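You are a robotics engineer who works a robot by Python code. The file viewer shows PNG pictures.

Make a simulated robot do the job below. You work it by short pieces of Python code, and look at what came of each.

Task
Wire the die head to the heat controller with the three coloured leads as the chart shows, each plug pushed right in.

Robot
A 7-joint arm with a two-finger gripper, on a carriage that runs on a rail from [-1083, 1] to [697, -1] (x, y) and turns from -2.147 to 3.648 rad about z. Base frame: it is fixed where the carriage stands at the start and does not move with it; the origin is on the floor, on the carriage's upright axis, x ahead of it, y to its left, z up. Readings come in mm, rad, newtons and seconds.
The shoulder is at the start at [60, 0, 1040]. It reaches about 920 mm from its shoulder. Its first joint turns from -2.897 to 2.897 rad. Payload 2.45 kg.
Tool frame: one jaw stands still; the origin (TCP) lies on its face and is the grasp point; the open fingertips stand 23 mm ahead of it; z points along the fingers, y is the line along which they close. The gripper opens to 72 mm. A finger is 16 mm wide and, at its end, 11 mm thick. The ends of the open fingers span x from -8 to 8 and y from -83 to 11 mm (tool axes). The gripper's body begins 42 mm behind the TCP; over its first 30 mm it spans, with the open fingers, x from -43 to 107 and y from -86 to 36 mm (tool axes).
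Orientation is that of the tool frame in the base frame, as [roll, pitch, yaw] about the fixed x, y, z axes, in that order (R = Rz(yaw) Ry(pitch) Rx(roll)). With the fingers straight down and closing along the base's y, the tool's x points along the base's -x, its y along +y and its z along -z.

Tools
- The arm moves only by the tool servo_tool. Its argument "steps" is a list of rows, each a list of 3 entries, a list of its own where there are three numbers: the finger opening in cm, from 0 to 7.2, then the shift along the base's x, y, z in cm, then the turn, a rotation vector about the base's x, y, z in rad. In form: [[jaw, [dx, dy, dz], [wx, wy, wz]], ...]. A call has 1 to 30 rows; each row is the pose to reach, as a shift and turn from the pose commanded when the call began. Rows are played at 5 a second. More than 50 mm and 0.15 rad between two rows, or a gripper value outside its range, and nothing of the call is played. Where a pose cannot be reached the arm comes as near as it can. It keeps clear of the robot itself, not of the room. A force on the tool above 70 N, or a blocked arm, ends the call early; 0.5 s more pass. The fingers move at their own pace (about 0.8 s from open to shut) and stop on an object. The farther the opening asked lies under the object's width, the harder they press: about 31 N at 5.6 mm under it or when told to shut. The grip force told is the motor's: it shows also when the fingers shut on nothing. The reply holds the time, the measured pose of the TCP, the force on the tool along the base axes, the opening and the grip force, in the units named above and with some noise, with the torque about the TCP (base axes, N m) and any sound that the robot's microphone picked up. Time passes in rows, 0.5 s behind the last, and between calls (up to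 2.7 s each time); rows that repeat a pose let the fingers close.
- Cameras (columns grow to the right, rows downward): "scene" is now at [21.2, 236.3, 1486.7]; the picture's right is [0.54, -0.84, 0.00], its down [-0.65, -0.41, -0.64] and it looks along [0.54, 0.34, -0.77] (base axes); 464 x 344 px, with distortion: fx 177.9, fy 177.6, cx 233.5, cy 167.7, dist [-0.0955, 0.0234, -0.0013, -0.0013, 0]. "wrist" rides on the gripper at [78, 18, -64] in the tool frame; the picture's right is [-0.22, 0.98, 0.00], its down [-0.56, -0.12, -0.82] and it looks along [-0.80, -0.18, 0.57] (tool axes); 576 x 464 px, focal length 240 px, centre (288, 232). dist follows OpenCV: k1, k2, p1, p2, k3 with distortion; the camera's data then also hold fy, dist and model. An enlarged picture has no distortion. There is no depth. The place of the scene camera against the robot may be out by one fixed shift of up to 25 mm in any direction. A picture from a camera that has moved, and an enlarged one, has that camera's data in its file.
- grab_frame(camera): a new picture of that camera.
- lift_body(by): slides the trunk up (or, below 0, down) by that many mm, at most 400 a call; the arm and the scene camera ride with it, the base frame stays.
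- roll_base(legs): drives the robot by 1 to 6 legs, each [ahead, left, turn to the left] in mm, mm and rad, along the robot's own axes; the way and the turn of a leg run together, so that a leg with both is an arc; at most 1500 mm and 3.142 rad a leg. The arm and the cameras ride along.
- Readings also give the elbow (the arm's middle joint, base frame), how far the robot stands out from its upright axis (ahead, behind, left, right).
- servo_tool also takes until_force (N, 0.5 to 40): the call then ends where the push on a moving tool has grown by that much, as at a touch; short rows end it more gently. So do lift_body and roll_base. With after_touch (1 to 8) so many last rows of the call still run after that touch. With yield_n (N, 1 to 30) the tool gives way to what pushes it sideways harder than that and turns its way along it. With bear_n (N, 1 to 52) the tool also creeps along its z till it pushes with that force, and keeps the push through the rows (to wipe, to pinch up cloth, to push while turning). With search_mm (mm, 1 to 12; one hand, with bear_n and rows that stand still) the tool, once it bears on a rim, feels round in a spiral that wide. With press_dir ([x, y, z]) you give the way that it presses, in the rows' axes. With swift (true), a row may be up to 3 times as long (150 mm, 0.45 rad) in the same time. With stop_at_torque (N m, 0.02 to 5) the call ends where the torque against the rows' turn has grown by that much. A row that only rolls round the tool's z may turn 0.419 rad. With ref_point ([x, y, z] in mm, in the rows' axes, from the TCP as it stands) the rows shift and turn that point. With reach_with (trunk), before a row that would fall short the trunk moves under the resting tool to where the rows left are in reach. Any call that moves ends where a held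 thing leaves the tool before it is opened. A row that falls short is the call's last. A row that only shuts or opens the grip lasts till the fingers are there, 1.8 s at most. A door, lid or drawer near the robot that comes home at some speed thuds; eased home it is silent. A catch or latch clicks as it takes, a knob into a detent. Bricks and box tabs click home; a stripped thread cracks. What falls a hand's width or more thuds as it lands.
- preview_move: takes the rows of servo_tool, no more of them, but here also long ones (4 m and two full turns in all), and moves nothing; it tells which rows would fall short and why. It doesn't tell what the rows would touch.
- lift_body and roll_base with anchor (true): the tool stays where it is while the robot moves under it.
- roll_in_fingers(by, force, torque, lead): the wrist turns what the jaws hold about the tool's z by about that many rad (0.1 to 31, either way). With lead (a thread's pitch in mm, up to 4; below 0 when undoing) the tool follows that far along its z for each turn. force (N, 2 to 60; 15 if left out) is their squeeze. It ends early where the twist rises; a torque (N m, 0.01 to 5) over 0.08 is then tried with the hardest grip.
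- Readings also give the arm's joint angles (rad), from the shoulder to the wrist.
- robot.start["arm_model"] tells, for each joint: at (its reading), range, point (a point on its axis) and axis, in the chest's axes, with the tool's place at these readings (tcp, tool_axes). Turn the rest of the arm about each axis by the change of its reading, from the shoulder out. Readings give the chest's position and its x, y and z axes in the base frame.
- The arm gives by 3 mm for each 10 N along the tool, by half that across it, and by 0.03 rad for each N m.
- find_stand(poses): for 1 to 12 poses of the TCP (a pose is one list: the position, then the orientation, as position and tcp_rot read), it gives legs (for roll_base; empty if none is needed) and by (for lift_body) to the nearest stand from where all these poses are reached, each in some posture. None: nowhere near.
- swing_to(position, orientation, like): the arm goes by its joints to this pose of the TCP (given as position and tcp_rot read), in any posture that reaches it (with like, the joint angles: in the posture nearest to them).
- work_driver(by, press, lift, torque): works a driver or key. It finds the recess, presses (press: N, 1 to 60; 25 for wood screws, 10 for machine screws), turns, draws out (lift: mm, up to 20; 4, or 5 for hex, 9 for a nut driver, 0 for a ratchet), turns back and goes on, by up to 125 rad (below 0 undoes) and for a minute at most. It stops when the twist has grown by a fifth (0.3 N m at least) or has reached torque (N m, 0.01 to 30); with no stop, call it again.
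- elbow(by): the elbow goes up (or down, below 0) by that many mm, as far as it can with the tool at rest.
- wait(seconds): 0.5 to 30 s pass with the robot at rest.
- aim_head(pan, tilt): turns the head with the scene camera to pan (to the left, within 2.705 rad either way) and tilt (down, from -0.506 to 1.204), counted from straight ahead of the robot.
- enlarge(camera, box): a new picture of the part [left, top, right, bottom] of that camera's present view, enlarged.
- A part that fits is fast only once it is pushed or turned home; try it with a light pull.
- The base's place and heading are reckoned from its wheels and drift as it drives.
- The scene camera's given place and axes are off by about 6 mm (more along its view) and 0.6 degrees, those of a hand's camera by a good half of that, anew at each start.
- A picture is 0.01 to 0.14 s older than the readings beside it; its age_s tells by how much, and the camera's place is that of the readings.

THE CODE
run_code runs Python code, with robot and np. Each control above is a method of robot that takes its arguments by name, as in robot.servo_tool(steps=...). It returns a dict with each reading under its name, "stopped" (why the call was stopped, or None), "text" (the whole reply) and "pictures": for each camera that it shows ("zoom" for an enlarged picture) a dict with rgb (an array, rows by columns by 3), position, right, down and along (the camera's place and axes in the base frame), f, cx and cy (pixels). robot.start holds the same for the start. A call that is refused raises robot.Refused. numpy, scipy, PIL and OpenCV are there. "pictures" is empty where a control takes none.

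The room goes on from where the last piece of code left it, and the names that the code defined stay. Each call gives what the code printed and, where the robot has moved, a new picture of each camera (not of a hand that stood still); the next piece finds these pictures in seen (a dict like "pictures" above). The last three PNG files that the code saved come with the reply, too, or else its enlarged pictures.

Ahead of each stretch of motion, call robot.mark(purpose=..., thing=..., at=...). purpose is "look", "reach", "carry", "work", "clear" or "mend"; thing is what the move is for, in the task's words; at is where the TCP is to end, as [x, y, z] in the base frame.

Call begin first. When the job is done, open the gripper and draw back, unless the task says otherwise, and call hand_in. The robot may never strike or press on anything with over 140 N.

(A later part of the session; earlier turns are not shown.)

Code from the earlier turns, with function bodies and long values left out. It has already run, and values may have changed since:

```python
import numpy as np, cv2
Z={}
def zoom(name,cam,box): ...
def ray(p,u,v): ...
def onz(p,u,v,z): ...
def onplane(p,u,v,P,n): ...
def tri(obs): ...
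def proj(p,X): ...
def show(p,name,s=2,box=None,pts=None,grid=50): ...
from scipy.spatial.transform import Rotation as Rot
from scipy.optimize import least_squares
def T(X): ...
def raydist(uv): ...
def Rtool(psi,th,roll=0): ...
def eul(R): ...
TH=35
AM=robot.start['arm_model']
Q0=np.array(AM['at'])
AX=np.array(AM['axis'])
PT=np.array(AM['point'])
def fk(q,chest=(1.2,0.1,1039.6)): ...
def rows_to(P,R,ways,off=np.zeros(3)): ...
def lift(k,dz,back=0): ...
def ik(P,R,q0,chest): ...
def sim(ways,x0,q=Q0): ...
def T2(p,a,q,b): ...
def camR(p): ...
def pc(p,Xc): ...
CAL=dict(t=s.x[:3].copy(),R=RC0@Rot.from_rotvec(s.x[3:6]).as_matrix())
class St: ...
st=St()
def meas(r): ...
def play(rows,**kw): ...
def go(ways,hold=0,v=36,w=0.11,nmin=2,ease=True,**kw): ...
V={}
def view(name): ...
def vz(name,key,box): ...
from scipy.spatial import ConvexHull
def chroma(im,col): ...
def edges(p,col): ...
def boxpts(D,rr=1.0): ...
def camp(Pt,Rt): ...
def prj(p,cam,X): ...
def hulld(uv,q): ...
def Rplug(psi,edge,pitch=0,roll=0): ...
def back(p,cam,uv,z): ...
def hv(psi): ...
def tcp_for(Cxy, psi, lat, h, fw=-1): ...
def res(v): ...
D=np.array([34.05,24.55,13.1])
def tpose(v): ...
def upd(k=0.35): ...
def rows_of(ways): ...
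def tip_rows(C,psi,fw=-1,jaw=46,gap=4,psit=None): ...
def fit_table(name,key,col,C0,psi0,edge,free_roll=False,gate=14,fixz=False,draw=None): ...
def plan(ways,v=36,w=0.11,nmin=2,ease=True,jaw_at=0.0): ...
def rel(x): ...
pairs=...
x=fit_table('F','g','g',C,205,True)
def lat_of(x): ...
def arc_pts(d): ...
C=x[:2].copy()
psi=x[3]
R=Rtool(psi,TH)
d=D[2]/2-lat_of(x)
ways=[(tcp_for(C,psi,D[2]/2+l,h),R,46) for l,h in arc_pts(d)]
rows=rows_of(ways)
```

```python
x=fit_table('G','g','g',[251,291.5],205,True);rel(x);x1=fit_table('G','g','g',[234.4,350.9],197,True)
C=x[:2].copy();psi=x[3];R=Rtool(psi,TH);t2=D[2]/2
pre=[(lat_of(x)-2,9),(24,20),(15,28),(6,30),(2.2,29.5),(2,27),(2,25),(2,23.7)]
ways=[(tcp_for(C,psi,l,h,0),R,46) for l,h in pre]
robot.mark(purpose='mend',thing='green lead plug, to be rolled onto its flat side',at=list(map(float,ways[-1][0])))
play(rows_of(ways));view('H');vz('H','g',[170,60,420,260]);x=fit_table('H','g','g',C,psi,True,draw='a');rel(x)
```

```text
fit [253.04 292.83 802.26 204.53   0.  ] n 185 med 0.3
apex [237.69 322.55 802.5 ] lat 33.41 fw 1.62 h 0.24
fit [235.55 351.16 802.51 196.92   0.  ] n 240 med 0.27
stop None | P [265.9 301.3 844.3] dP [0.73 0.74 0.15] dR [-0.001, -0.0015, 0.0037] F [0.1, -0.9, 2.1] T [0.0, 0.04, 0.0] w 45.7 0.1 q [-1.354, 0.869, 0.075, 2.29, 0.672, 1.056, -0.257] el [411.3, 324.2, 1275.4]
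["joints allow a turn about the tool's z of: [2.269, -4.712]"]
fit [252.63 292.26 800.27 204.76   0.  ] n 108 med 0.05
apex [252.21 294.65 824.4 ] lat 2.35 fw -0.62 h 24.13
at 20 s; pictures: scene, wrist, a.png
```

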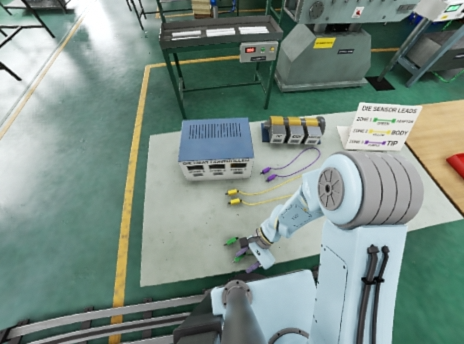

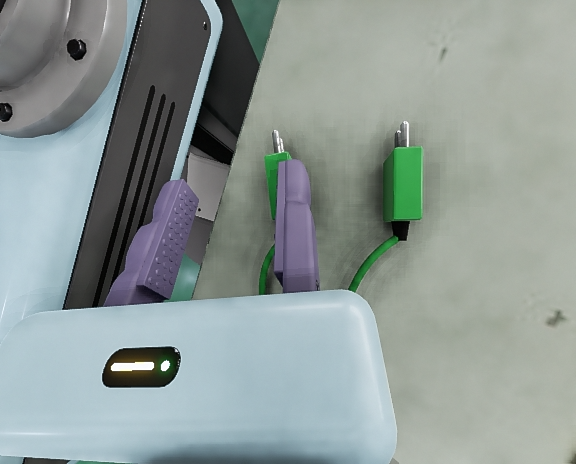

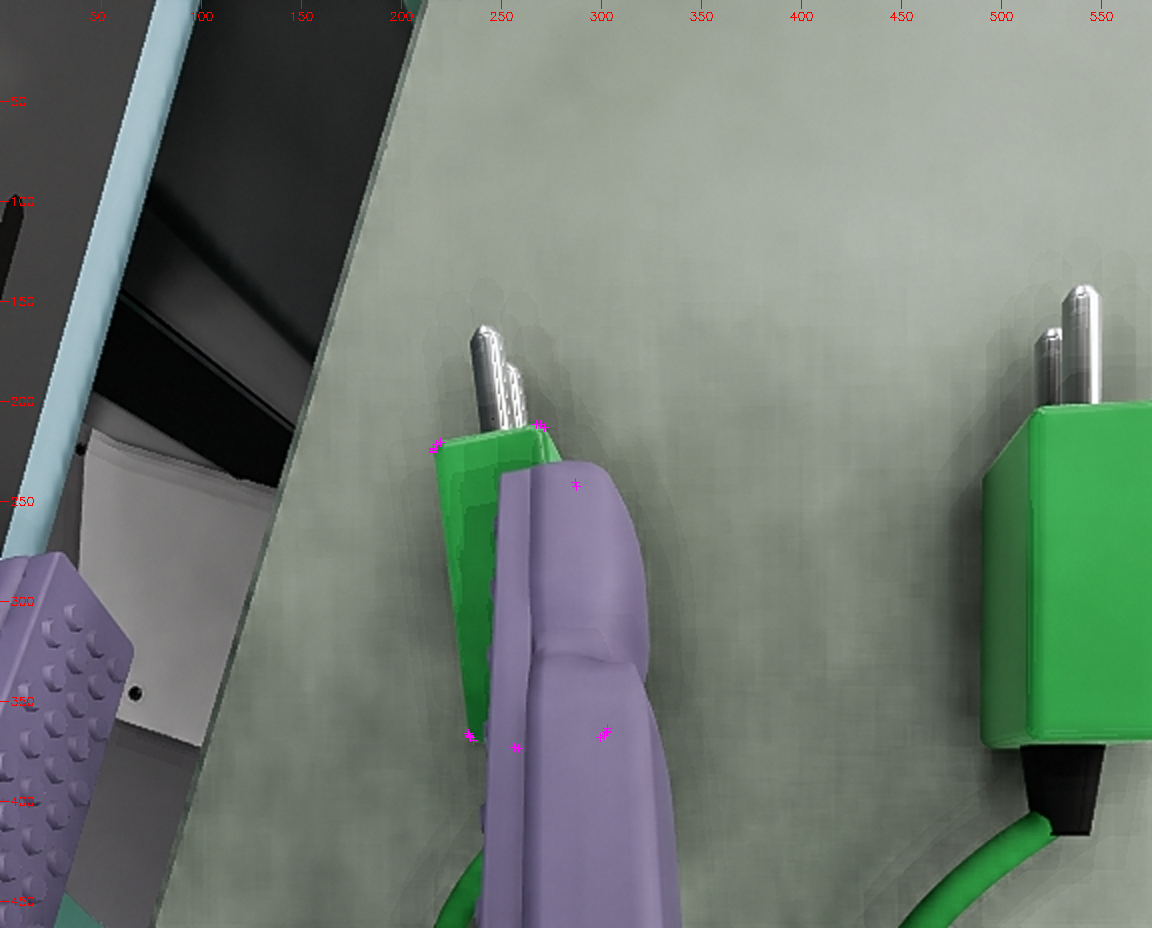

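```python
C=x[:2].copy();psi=x[3];R=Rtool(psi,TH)
ARC=[(-1.5,23.5),(1.5,23.4),(4.5,23.0),(7.5,21.8),(9.5,19.5),(11,16.5),(12.2,13.5),(13,10.5),(13.5,7.5),(13.8,4.8)]
ways=[(tcp_for(C,psi,t2+l,h,0),R,46) for l,h in ARC]
robot.mark(purpose='work',thing='green lead plug, rolled flat so its pins match the socket',at=list(map(float,ways[-1][0])))
play(rows_of(ways));upd();view('I');show(vz('I','g',[170,60,420,260]),'a')
zoom('sg','scene',[215,228,275,273]);show(Z['sg'],'b')
```

```text
stop None | P [259.  318.  824.8] dP [ 1.95  1.3  -0.45] dR [-0.001, -0.0015, -0.0004] F [0.2, -1.0, 0.0] T [-0.01, 0.03, -0.02] w 45.7 0.0 q [-1.372, 0.929, 0.086, 2.224, 0.684, 1.049, -0.241] el [407.5, 340.6, 1251.4]
["joints allow a turn about the tool's z of: [2.094, -4.712]"]
at 22 s; pictures: scene, wrist, a.png, b.png
```

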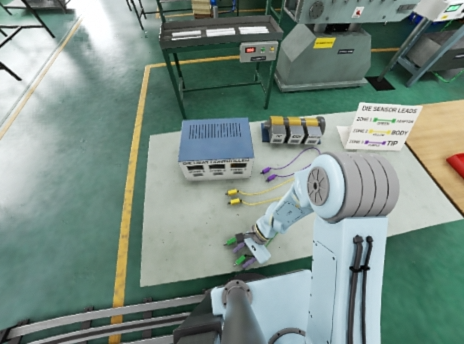

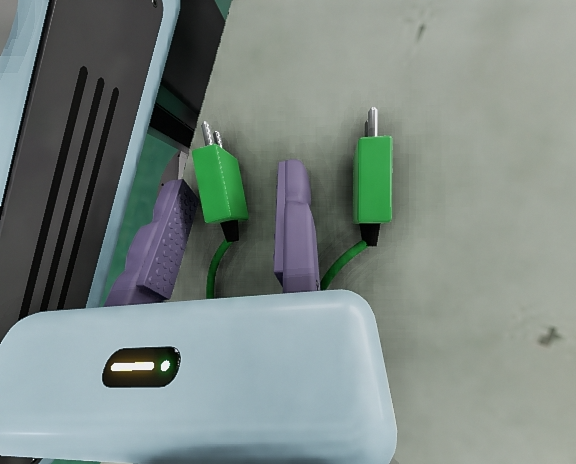

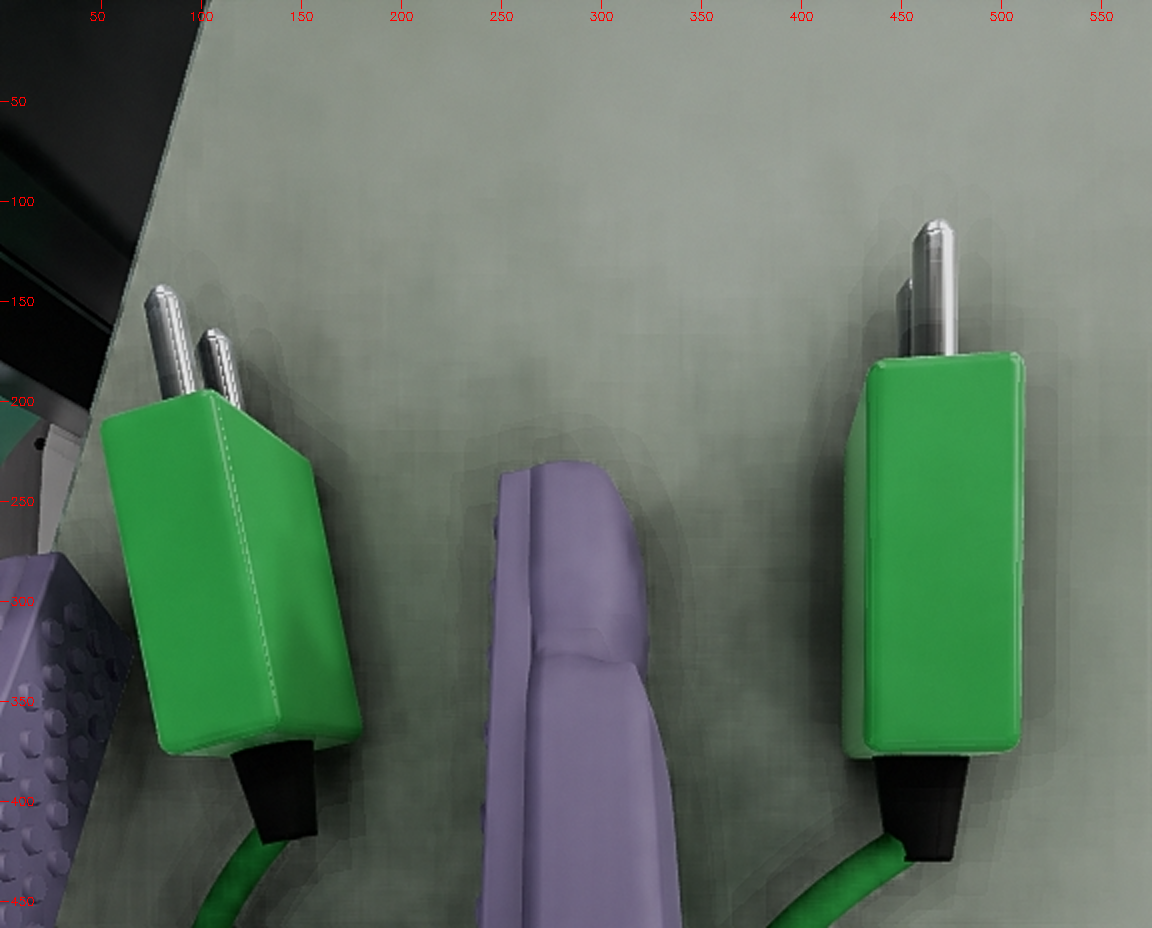

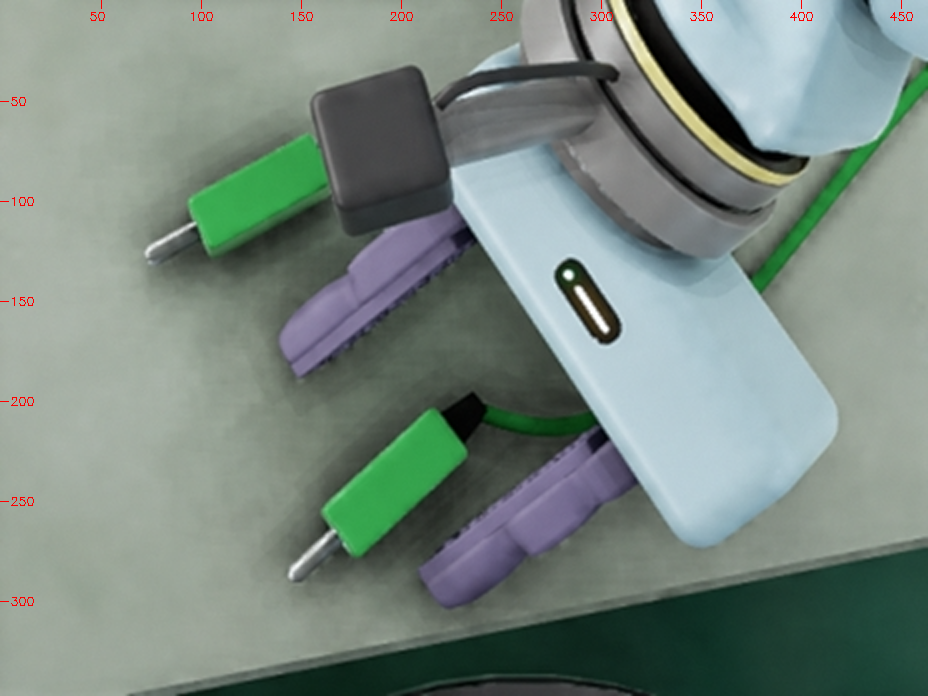

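```python
x=fit_table('I','g','g',[256,284],210,True);rel(x);x1=fit_table('I','g','g',[234.4,350.9],197,True)
C=x[:2].copy();psi=x[3];R=Rtool(psi,TH)
pre=[(lat_of(x)-2,12),(20,22),(13,28.5),(6,30),(1.8,29.5),(1.6,27),(1.6,25),(1.6,23.9)]
ways=[(tcp_for(C,psi,l,h,0),Rot.from_rotvec(Rot.from_matrix(R@st.R.T).as_rotvec()*min(1,(i+1)/4)).as_matrix()@st.R,40) for i,(l,h) in enumerate(pre)]
print(robot.preview_move(steps=rows_of(ways))['text'])
zoom('sg','scene',[200,170,360,290]);show(Z['sg'],'b')
```

```text
fit [255.21 283.86 802.65 208.98   0.  ] n 207 med 0.44
apex [244.8  311.18 805.34] lat 28.95 fw -4.13 h 2.69
fit [234.77 350.63 802.08 196.94   0.  ] n 245 med 0.34
every row is in reach
at 22 s; pictures: scene, wrist, b.png
```

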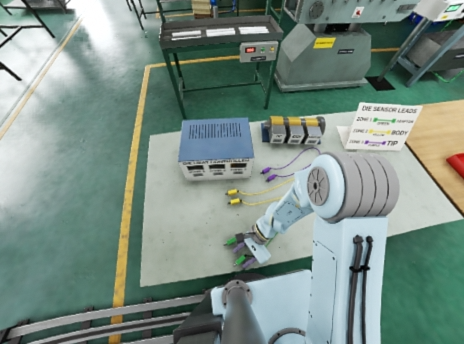

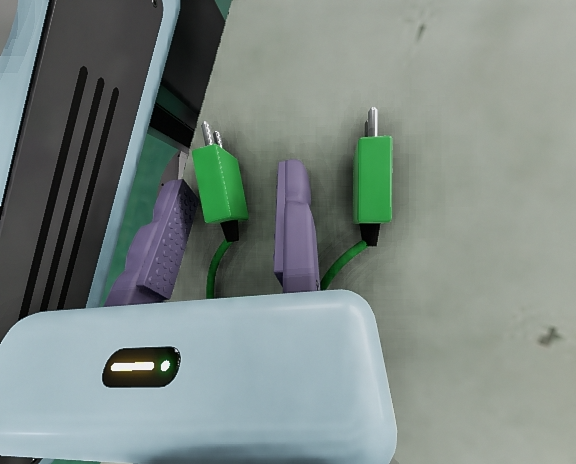

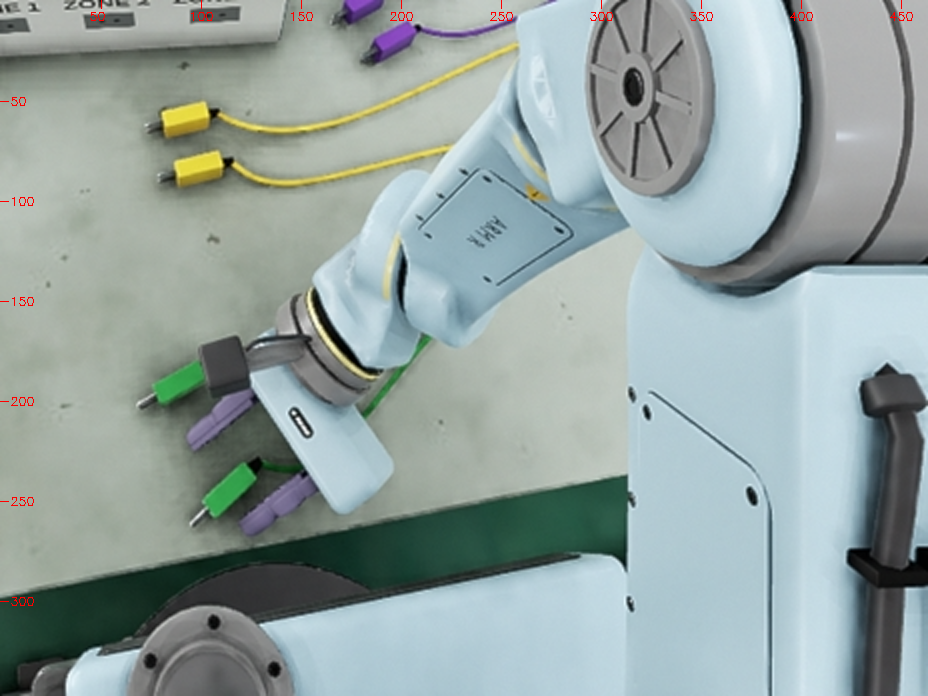

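```python
TZ=801.0
ways=[(tcp_for(C,psi,l,h,0),Rot.from_rotvec(Rot.from_matrix(R@st.R.T).as_rotvec()*min(1,(i+1)/4)).as_matrix()@st.R,40) for i,(l,h) in enumerate(pre)]
ways+=[(tcp_for(C,psi,t2+l,h,0),R,40) for l,h in [(-2,23.5),(1.5,23.4),(4.5,23.0),(7.5,21.8),(10,19.8),(12,17.5)]]
robot.mark(purpose='mend',thing='green lead plug, rolled flat so its pins match the socket',at=list(map(float,ways[-1][0])))
play(rows_of(ways));view('J');show(vz('J','g',[170,60,420,260]),'a')
zoom('sg','scene',[215,228,275,273]);show(Z['sg'],'b')
```

```text
stop None | P [257.5 306.4 838. ] dP [-1.19 -0.6  -0.25] dR [-0.0002, 0.0023, 0.0005] F [-0.8, -0.1, 0.0] T [-0.02, -0.01, -0.05] w 40.0 0.2 q [-1.389, 0.895, 0.079, 2.239, 0.609, 1.073, -0.236] el [400.7, 334.7, 1264.2]
["joints allow a turn about the tool's z of: [1.92, -4.538]"]
at 25 s; pictures: scene, wrist, a.png, b.png
```

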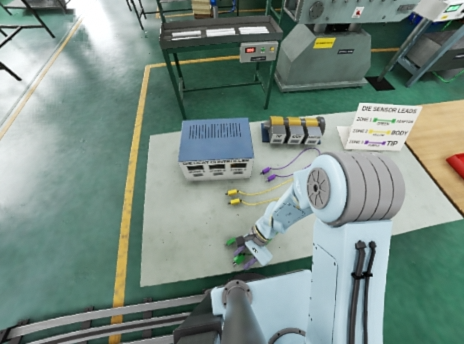

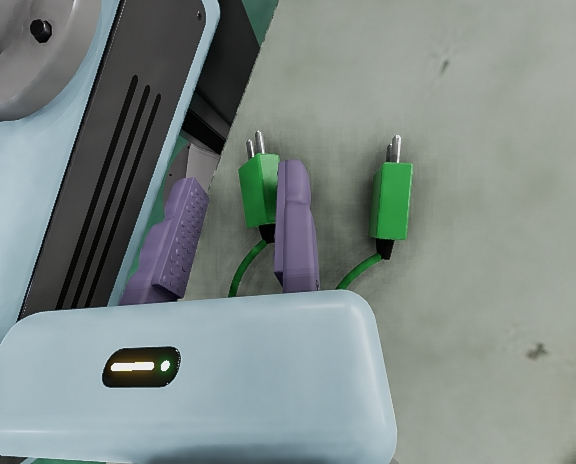

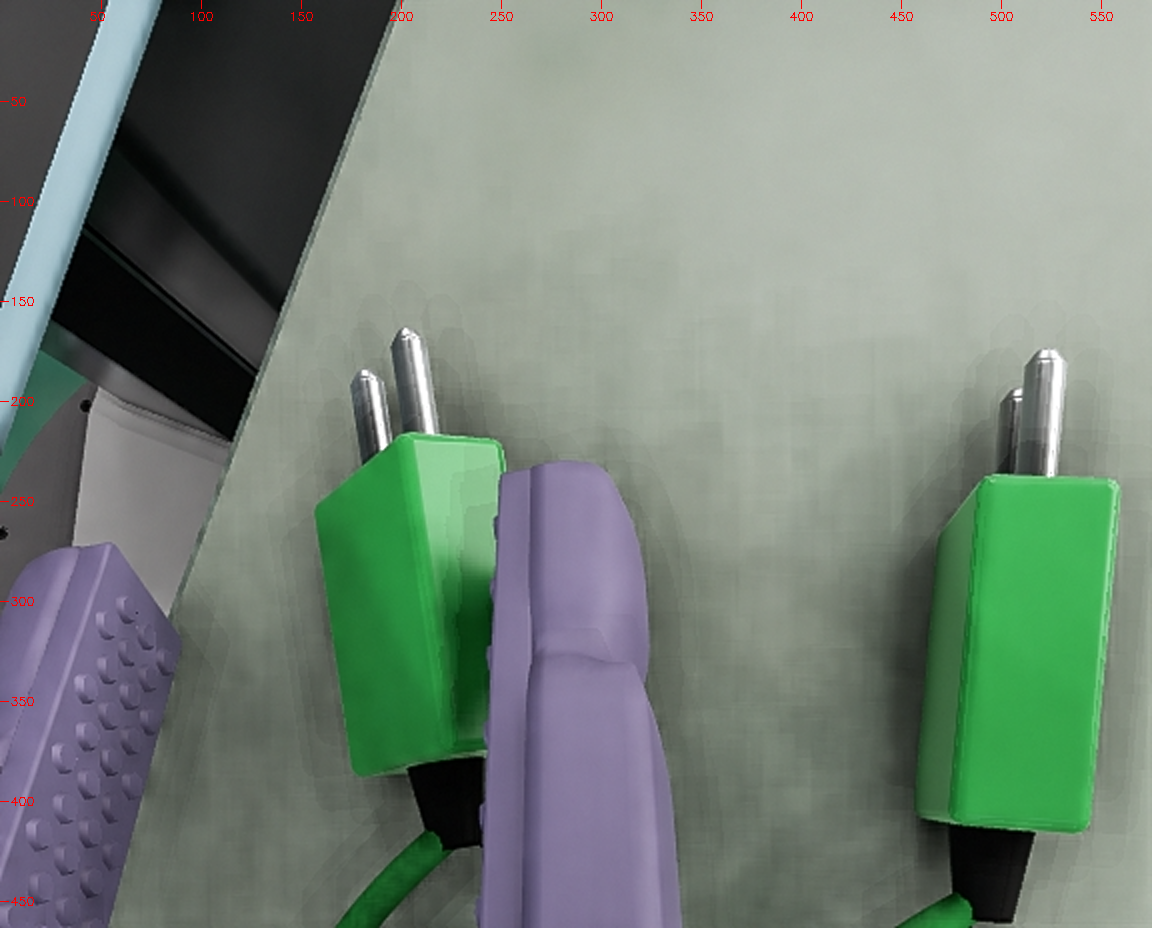

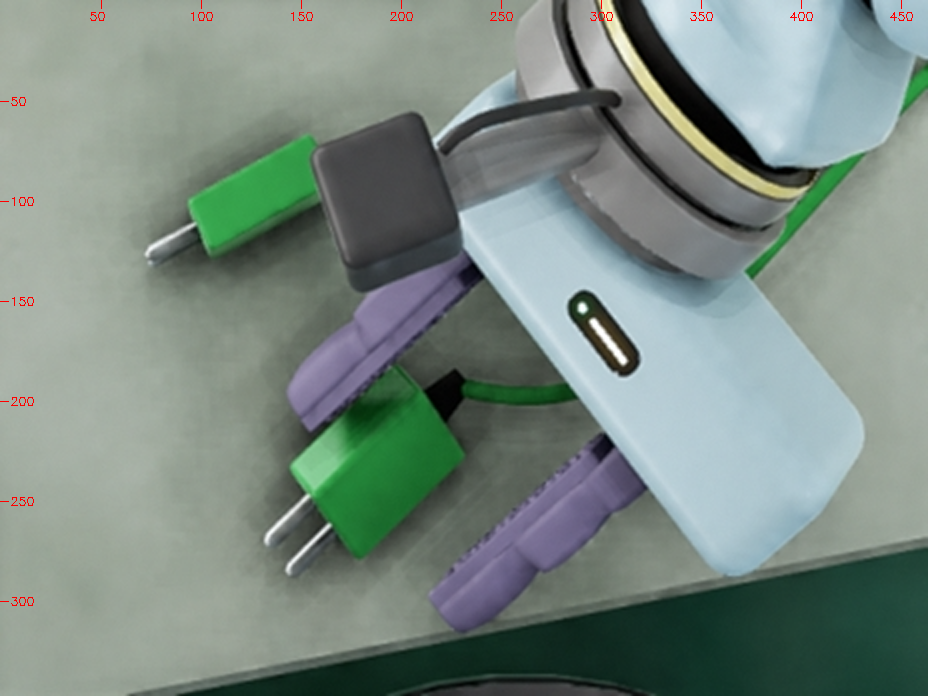

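```python
def fit_roll(name,key,col,C0,psi0,roll0,draw=None):
    v=V[name];p=v['z'][key];cam=camp(*tpose(v));q=edges(p,col);B=boxpts(D)
    def pose(x):
        Rr=Rplug(x[3],True,0,x[4]);return np.array([x[0],x[1],x[2]-(B@Rr.T)[:,2].min()]),Rr
    pts=lambda x: B@pose(x)[1].T+pose(x)[0]
    x=np.array([C0[0],C0[1],TZ,psi0,roll0])
    for gt,fs in ((40,6),(12,2),(4,1)):
        qq=q[np.abs(hulld(prj(p,cam,pts(x)),q))<gt]
        s=least_squares(lambda x:np.r_[hulld(prj(p,cam,pts(x)),qq),(x[2]-TZ)*1],x,loss='cauchy',f_scale=fs,x_scale=[1,1,1,2,2]);x=s.x
    c,Rr=pose(x);ap=v['Pc']+v['Rc']@np.array([-8,0,23])
    print('fit',x,'n',len(qq),'med',np.round(np.median(np.abs(s.fun)),2),'apex in plug',Rr.T@(ap-c),'h',ap[2]-x[2],'centre in tool',v['Rc'].T@(c-v['Pc']))
    if draw:
        uv=prj(p,cam,pts(x));show(p,draw,pts=uv[ConvexHull(uv).vertices]-.5)
    return x
for r0 in (35,50,65): xr=fit_roll('J','g','g',[251,292],209,r0,'a')
x1=fit_table('J','g','g',[234.4,350.9],197,True)
```

```text
fit [253.94 287.88 802.54 210.43  34.32] n 136 med 0.17 apex in plug [ 0.47 10.22 10.5 ] h 15.956513754245975 centre in tool [-10.54 -14.42  23.76]
fit [253.94 287.88 802.54 210.43  34.32] n 136 med 0.17 apex in plug [ 0.47 10.22 10.5 ] h 15.956513717018993 centre in tool [-10.54 -14.42  23.76]
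fit [253.94 287.88 802.54 210.43  34.32] n 136 med 0.17 apex in plug [ 0.47 10.22 10.5 ] h 15.956513873736753 centre in tool [-10.54 -14.42  23.76]
fit [236.11 351.19 802.09 196.9    0.  ] n 224 med 0.22
at 25 s; pictures: a.png
```

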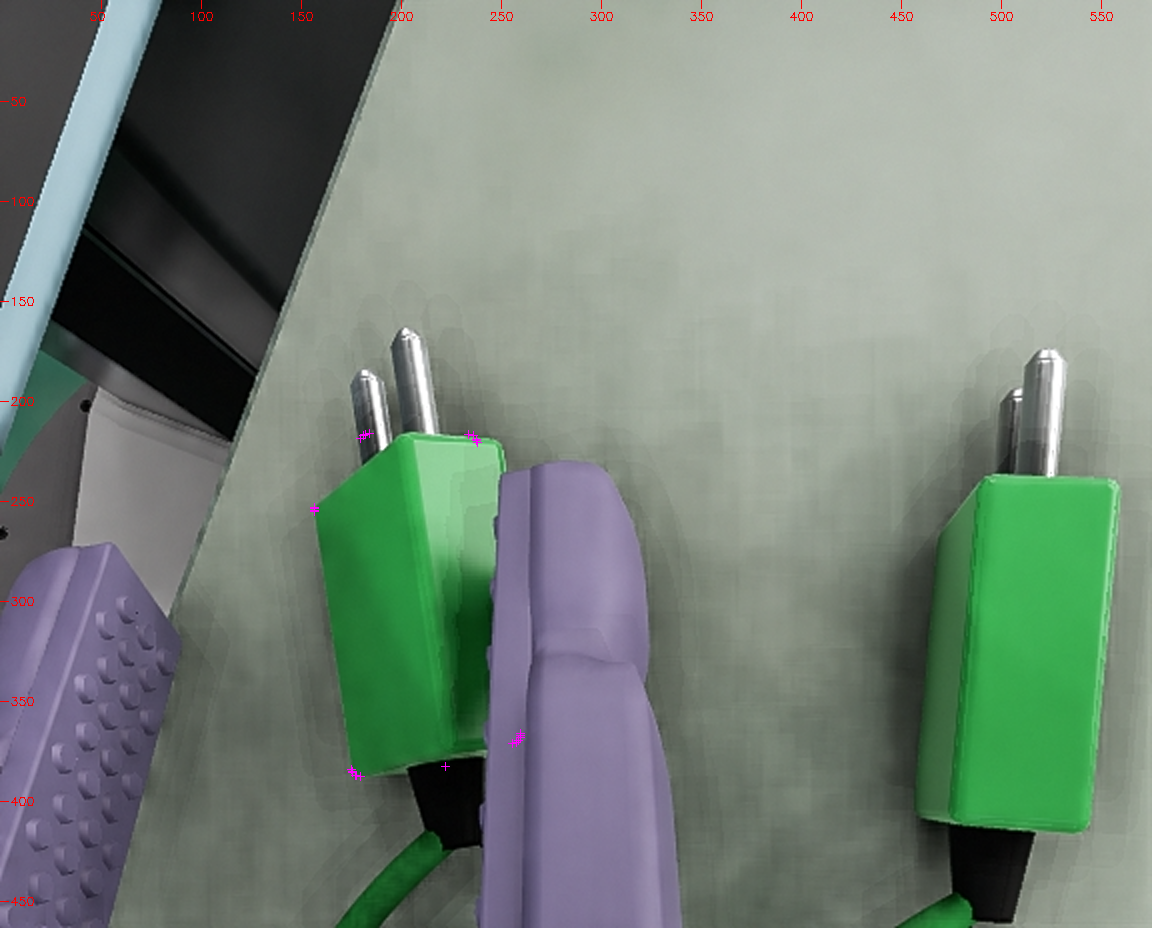

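```python
PIN=15.0;SP=11.0
def fit_roll(name,key,col,C0,psi0,roll0,tips=None,draw=None):
    v=V[name];p=v['z'][key];cam=camp(*tpose(v));q=edges(p,col);B=boxpts(D)
    def pose(x):
        Rr=Rplug(x[3],True,0,x[4]);return np.array([x[0],x[1],x[2]-(B@Rr.T)[:,2].min()]),Rr
    pts=lambda x: B@pose(x)[1].T+pose(x)[0]
    def tp(x):
        if tips is None: return []
        c,Rr=pose(x);X=np.array([[D[0]/2+x[5],-SP/2,0],[D[0]/2+x[5],SP/2,0]])@Rr.T+c
        return (prj(p,cam,X)-np.array(tips)/2).ravel()*2
    x=np.array([C0[0],C0[1],TZ,psi0,roll0,PIN])
    if tips is not None: x=least_squares(lambda y:np.r_[tp(y),(y-x)*[.1,.1,3,3,.05,3]],x).x
    for gt,fs in ((25,6),(10,2),(4,1)):
        qq=q[np.abs(hulld(prj(p,cam,pts(x)),q))<gt]
        s=least_squares(lambda x:np.r_[hulld(prj(p,cam,pts(x)),qq),(x[2]-TZ)*1,tp(x),(x[5]-PIN)*.3],x,loss='cauchy',f_scale=fs,x_scale=[1,1,1,2,2,1]);x=s.x
    c,Rr=pose(x);ap=v['Pc']+v['Rc']@np.array([-8,0,23])
    print('fit',x,'n',len(qq),'med',np.round(np.median(np.abs(s.fun)),2),'apex in plug',Rr.T@(ap-c),'h',round(ap[2]-x[2],2),'centre in tool',v['Rc'].T@(c-v['Pc']),tp(x))
    if draw:
        uv=prj(p,cam,pts(x));show(p,draw,pts=uv[ConvexHull(uv).vertices]-.5)
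    return x
xr=fit_roll('J','g','g',[251,292],210,48,[(366,371),(406,329)],'a')
```

```text
fit [253.94 287.89 802.56 210.39  34.32  14.25] n 136 med 0.17 apex in plug [ 0.48 10.2  10.51] h 15.94 centre in tool [-10.53 -14.41  23.75] [ -5.72   0.23 -20.98  -0.19]
at 25 s; pictures: a.png
```

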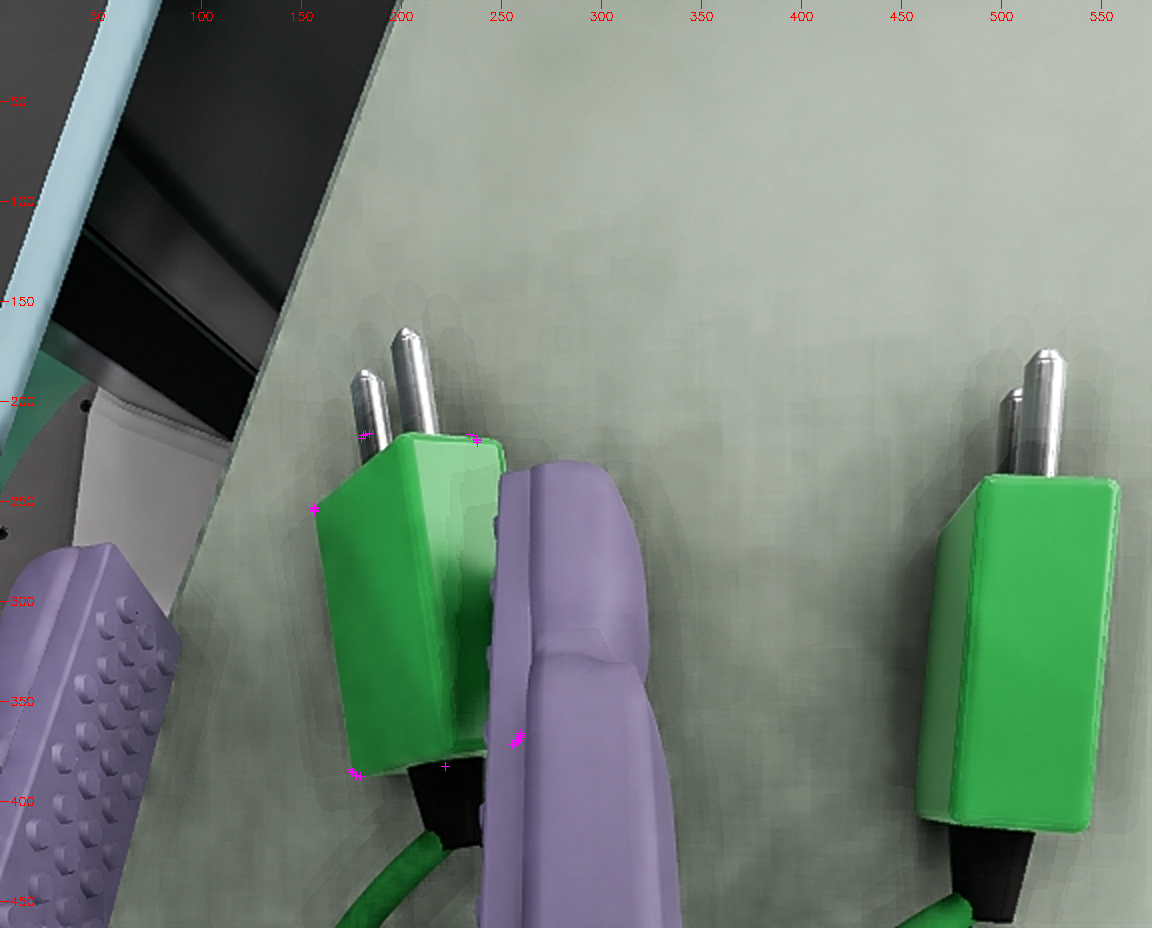

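```python
v=V['J'];p=v['z']['g'];q=edges(p,'g');cam=camp(*tpose(v));B=boxpts(D)
def pose(x):
    Rr=Rplug(x[3],True,0,x[4]);return np.array([x[0],x[1],x[2]-(B@Rr.T)[:,2].min()]),Rr
qq=q[(q[:,0]<270)&(q[:,1]<392)]
for r0 in (40,50,60):
    f=lambda x: np.r_[hulld(prj(p,cam,B@pose(x)[1].T+pose(x)[0]),qq),(x[2]-802)]
    s=least_squares(f,[252,290,802,210,r0],loss='soft_l1');c_,Rr=pose(s.x);ap=v['Pc']+v['Rc']@np.array([-8,0,23]);print(s.x,s.cost,Rr.T@(ap-c_))
show(p,'a',pts=qq[::2]-.5,box=[120,140,300,420],s=3)
```

```text
[253.9  287.8  801.87 210.36  35.42] 381.4206722645126 [ 0.42 11.03  9.93]
[253.9  287.8  801.87 210.36  35.42] 381.4206722645622 [ 0.42 11.03  9.93]
[253.9  287.8  801.87 210.36  35.42] 381.42067226738635 [ 0.42 11.03  9.93]
at 25 s; pictures: a.png
```

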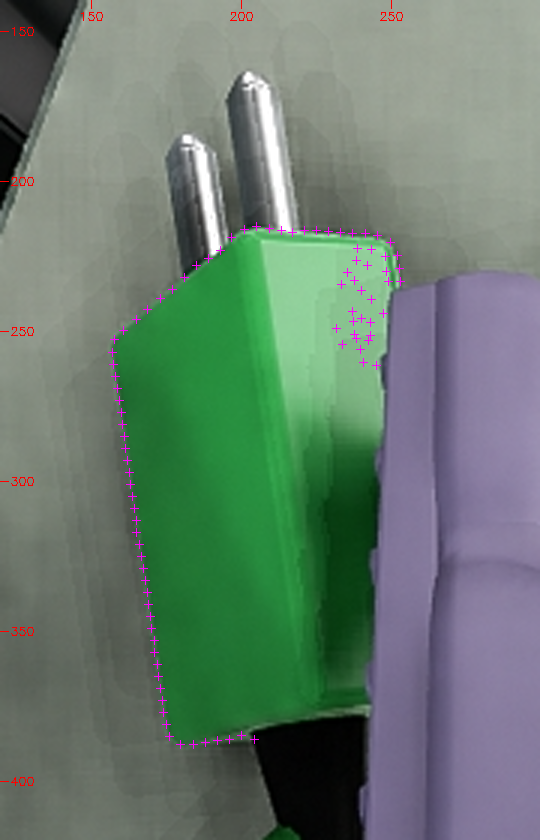

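```python
q2=qq[~((qq[:,0]>228)&(qq[:,1]>219)&(qq[:,1]<300))];q2=np.r_[q2,[[250,220.5],[252.5,229]]]
def tipres(x):
    c_,Rr=pose(x);X=np.array([[D[0]/2+14.3,-SP/2,0],[D[0]/2+14.3,SP/2,0]])@Rr.T+c_
    return (prj(p,cam,X)-np.array([(366,371),(406,329)])/2).ravel()
f=lambda x: np.r_[hulld(prj(p,cam,B@pose(x)[1].T+pose(x)[0]),q2),(x[2]-802),tipres(x)*2]
s=least_squares(f,[252,290,802,210,50]);c_,Rr=pose(s.x);ap=v['Pc']+v['Rc']@np.array([-8,0,23]);print(s.x,s.cost,Rr.T@(ap-c_),tipres(s.x),ap[2]-s.x[2])
```

```text
[253.24 289.09 802.1  210.54  44.92] 21.58474959371259 [ 0.46 11.71  6.74] [-0.28  0.12  0.63  0.7 ] 16.39831835458108
at 25 s; pictures: none, as the robot has not moved
```

```python
def fka(q,chest):
    R=np.eye(3);t=np.zeros(3);pts=[];ax=[]
    for i in range(7):
        pts.append(R@PT[i]+t);ax.append(R@AX[i])
        Ri=Rot.from_rotvec(AX[i]/np.linalg.norm(AX[i])*(q[i]-Q0[i])).as_matrix()
        t=t+R@(PT[i]-Ri@PT[i]);R=R@Ri
    c=np.array(chest);return R@np.array(AM['tcp'])+t+c,np.array(pts)+c,np.array(ax)
q=st.last['joint angles'];ch=st.last['chest position'];tc,pts,ax=fka(q,ch);print(tc,st.last['position'],pts[5],ax[4:])
z_=zoom('wr','scene',[235,185,325,265])
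Wc=pts[5];mk=[proj(z_,Wc+ax[k]*s_*sg) for k,sg in ((4,-1),(5,1),(5,-1),(6,-1)) for s_ in (0,20,40,60,80)]+[proj(z_,Wc+ax[6]*s_) for s_ in (20,40,60,80,100,120,140,160,181)]
mk=[proj(z_,Wc)]+[proj(z_,Wc-ax[4]*s_) for s_ in range(20,141,20)]+[proj(z_,Wc+ax[5]*s_) for s_ in range(-80,81,20)]+[proj(z_,Wc+ax[6]*s_) for s_ in range(20,182,20)]
show(z_,'a',pts=mk)
print(z_['f']*2/((Wc-z_['position'])@z_['along']),'px/mm',(Wc-z_['position'])/np.linalg.norm(Wc-z_['position']))
for k in (4,5,6): print(k,proj(z_,Wc+ax[k]*60)*2)
```

```text
[259.26 307.23 838.  ] [257.5, 306.4, 838.0] [389.32 379.51 942.11] [[-0.06  0.02 -1.  ]
 [-0.67  0.59 -0.45]
 [-0.72 -0.4  -0.57]]
2.729128141285121 px/mm [ 0.27  0.2  -0.94]
4 [378.85 291.66]
5 [280.49 199.56]
6 [308.77 359.87]
at 25 s; pictures: a.png
```

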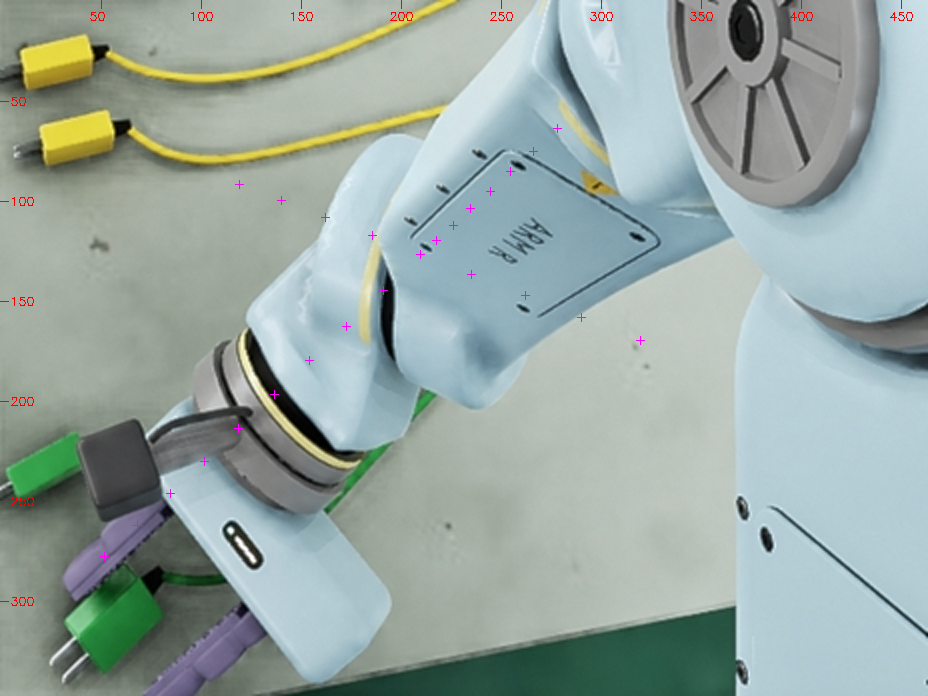

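```python
APX=np.array([-8,0,23.])
ap0=st.P+st.R@APX;a_=hv(psi);lat_=Rtool(psi,TH)[:,1];Rb=st.R.copy()
def pose_ap(ap,roll,Rb=None):
    R_=Rot.from_rotvec(a_*np.radians(roll)).as_matrix()@Rb;return ap-R_@APX,R_
ways=[(*pose_ap(ap0-lat_*s_,ro,Rb),31) for s_,ro in [(.7,-2.5),(1.2,-7),(1.5,-12),(1.5,-17),(1.5,-20.5),(1.5,-22)]]
rows=rows_of(ways);print(robot.preview_move(steps=rows)['text'])
robot.mark(purpose='reach',thing='green lead plug',at=list(map(float,ways[-1][0])))
play(rows,until_force=5);view('K');show(vz('K','g',[170,60,420,260]),'a')
zoom('sg','scene',[215,228,275,273]);show(Z['sg'],'b')
```

```text
every row is in reach
stop None | P [262.  298.3 836.8] dP [-1.   -0.91 -0.01] dR [0.0012, 0.0046, 0.0053] F [-0.6, -0.3, -0.3] T [-0.01, 0.0, -0.01] w 30.8 0.0 q [-1.175, 0.923, 0.229, 2.349, 0.84, 0.93, -0.73] el [469.5, 322.5, 1255.1]
["joints allow a turn about the tool's z of: [3.491, -1.222]"]
at 27 s; pictures: scene, wrist, a.png, b.png
```

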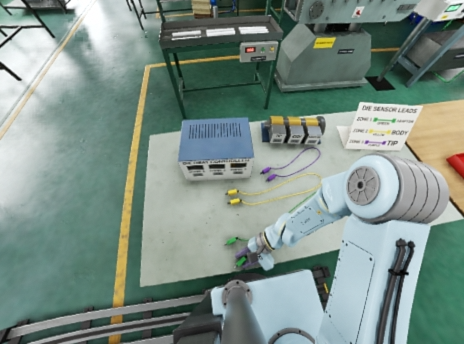

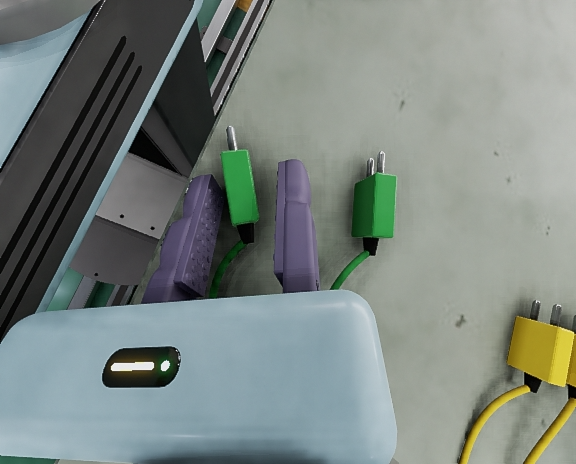

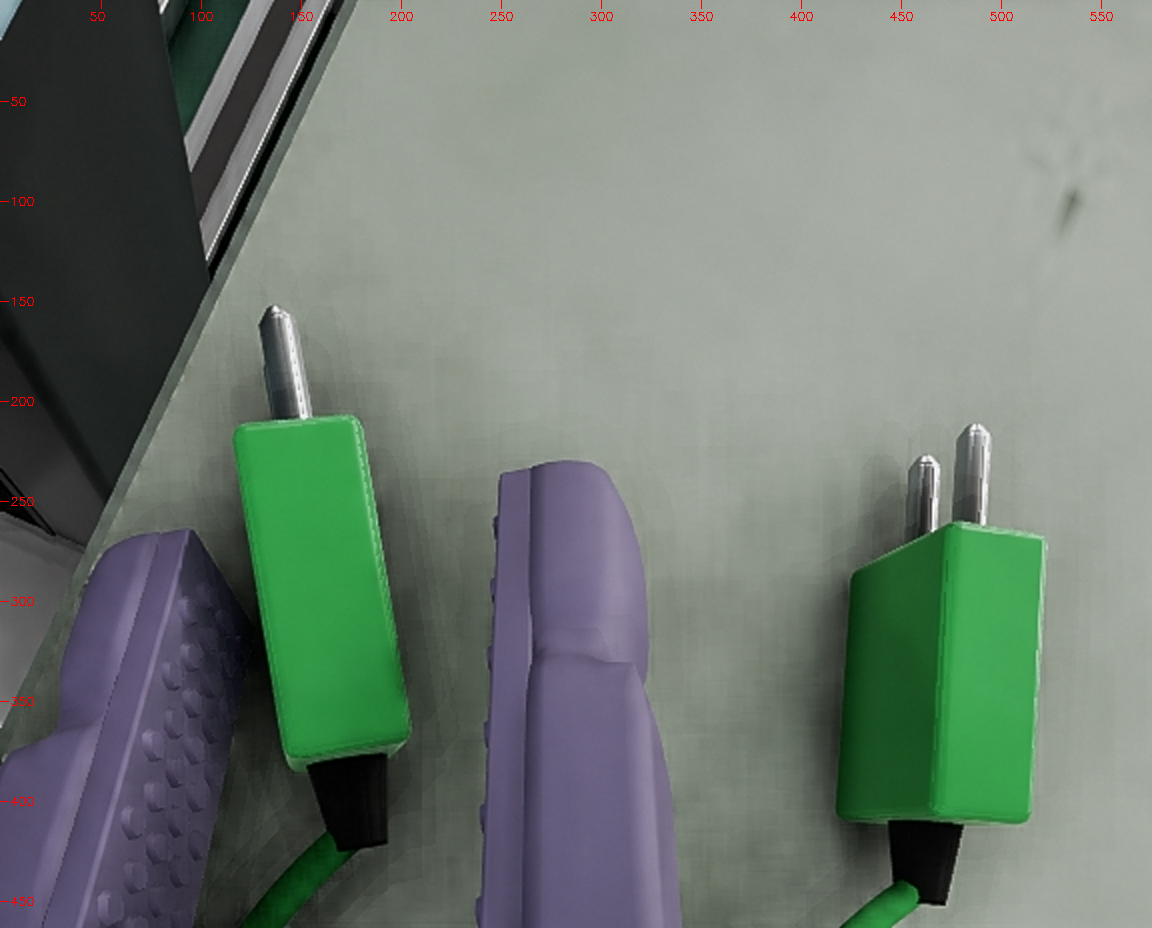

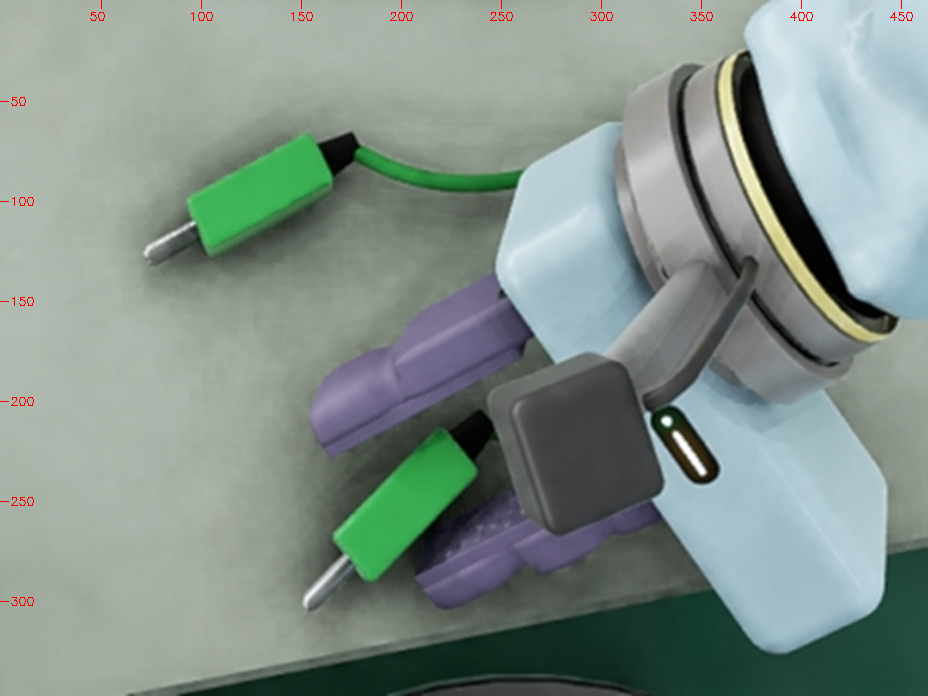

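```python
x=fit_table('K','g','g',[258,278],212,True,draw='a');x1=fit_table('K','g','g',[234.4,350.9],197,True);rel(x)
def ap_for(C,psi,lat,h,fw=0): return np.r_[C[:2],TZ+h]+hv(psi)*fw+Rtool(psi,TH)[:,1]*lat
def pose_for(C,psi,lat,h,roll=0,fw=0,dpsi=0):
    R_=Rtool(psi+dpsi,TH,roll);return ap_for(C,psi,lat,h,fw)-R_@APX,R_
C=x[:2].copy();psi=x[3]
ways=[(*pose_for(C,psi,l,h,ro),30) for l,h,ro in [(16,23,-22.5),(10,29,-23.5),(2,29.5,-24),(1.2,27,-24),(1.2,24,-24)]]
print(robot.preview_move(steps=rows_of(ways))['text'])
Pq,Rq=ways[-1][:2];print([Pq+Rq@np.array(q_) for q_ in [(-20,-86,-42),(20,-86,-42),(20,-86,-72),(-43,-50,-60),(76,20,-67)]])
```

```text
fit [257.86 279.15 801.91 211.35   0.  ] n 170 med 0.39
fit [235.01 352.09 798.85 197.57   0.  ] n 208 med 0.29
apex [246.95 298.78 818.5 ] lat 22.44 fw -0.90 h 16.59
would fall short: row 4, 5 (row 4: the arm would meet the robot's body; short by 4.0 mm and 0.0 rad; the last pose is in reach with the trunk moved by -50.0 mm; with reach_with the robot looks for a place from which the rows are in reach)
[array([355.27, 234.82, 815.1 ]), array([342.61, 211.51, 845.03]), array([367.24, 218.31, 860.75]), array([360.21, 280.4 , 821.96]), array([295.03, 267.23, 943.15])]
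at 27 s; pictures: scene, wrist, a.png
```

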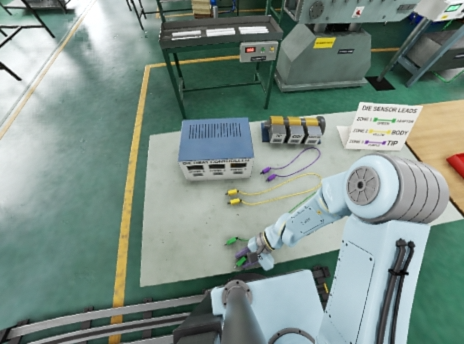

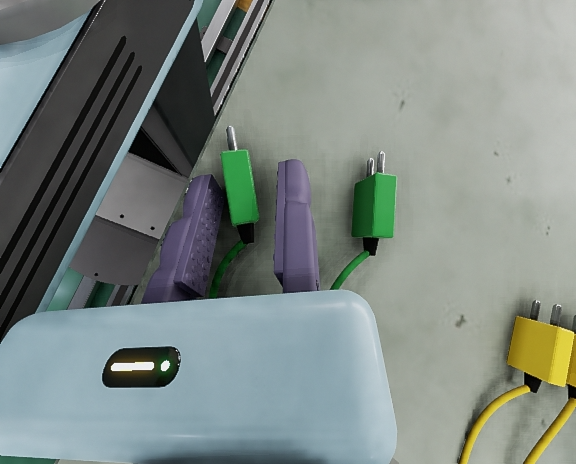

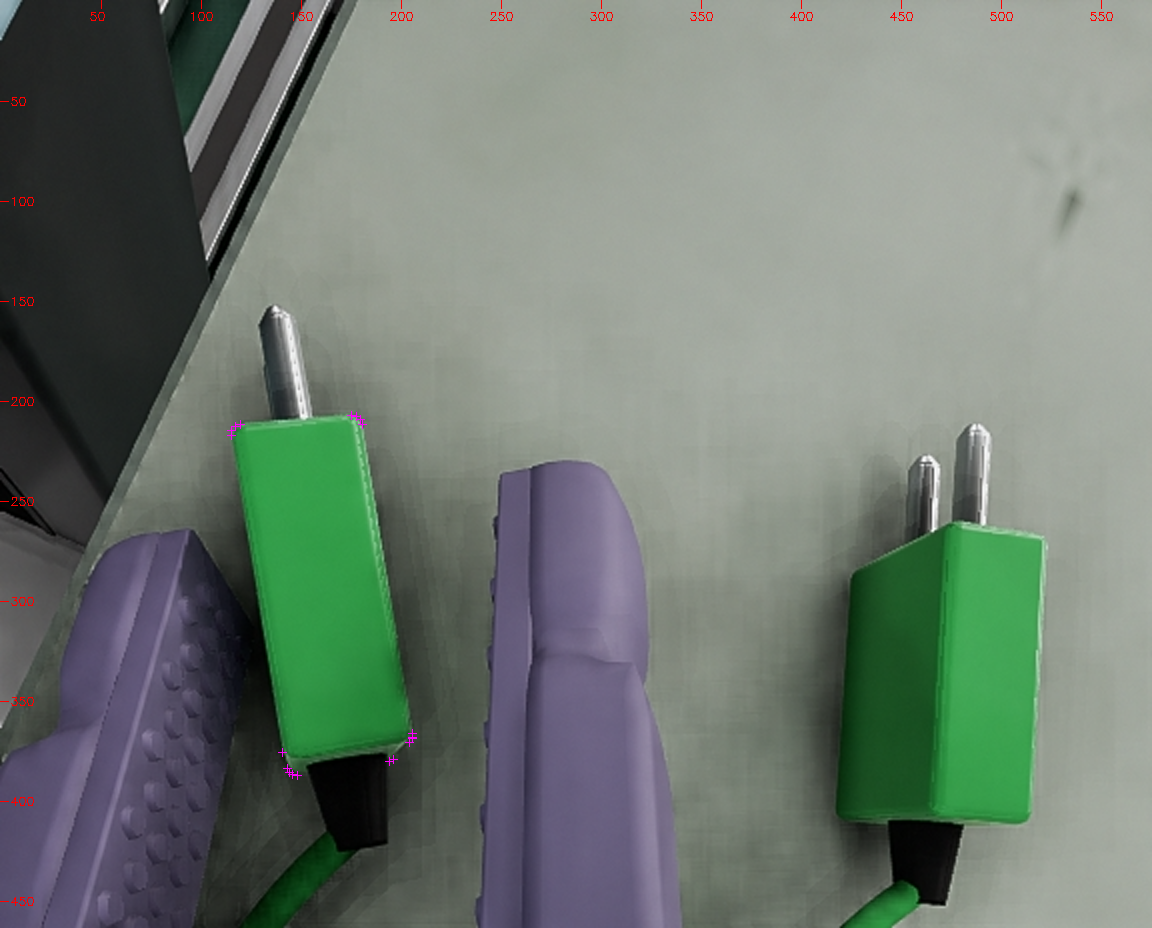

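```python
upd(.5)
C2=C+Rtool(psi,TH)[:2,1]*20
ways=[(*pose_for(C,psi,l,h,ro),31) for l,h,ro in [(26,16.8,-22),(33,16.8,-22),(39,16.8,-22),(42.4,17,-22),(39,23,-22.5),(32,29,-23.5),(25,30,-24),(21.5,29.5,-24)]]
print(robot.preview_move(steps=rows_of(ways+[(*pose_for(C2,psi,1.2,24,-24),31)]))['text'])
robot.mark(purpose='mend',thing='green lead plug, slid clear of the table edge',at=list(map(float,ways[-1][0])))
play(rows_of(ways));upd();view('L');vz('L','g',[170,60,420,260])
x=fit_table('L','g','g',C2,psi,True,draw='a');x1=fit_table('L','g','g',[234.4,350.9],197,True);rel(x)
```

```text
every row is in reach
stop None | P [264.1 297.8 849.3] dP [ 1.08 -0.26  0.76] dR [-0.0017, 0.0021, -0.003] F [0.5, -0.5, 0.1] T [0.02, -0.01, -0.02] w 30.8 0.0 q [-1.168, 0.894, 0.244, 2.353, 0.798, 0.946, -0.728] el [466.5, 314.9, 1265.5]
["joints allow a turn about the tool's z of: [3.491, -1.222]"]
fit [251.51 296.4  801.43 202.21   0.  ] n 92 med 0.27
fit [235.4  351.03 798.73 197.42   0.  ] n 187 med 0.26
apex [247.04 297.42 830.78] lat 2.63 fw 3.75 h 29.35
at 29 s; pictures: scene, wrist, a.png
```

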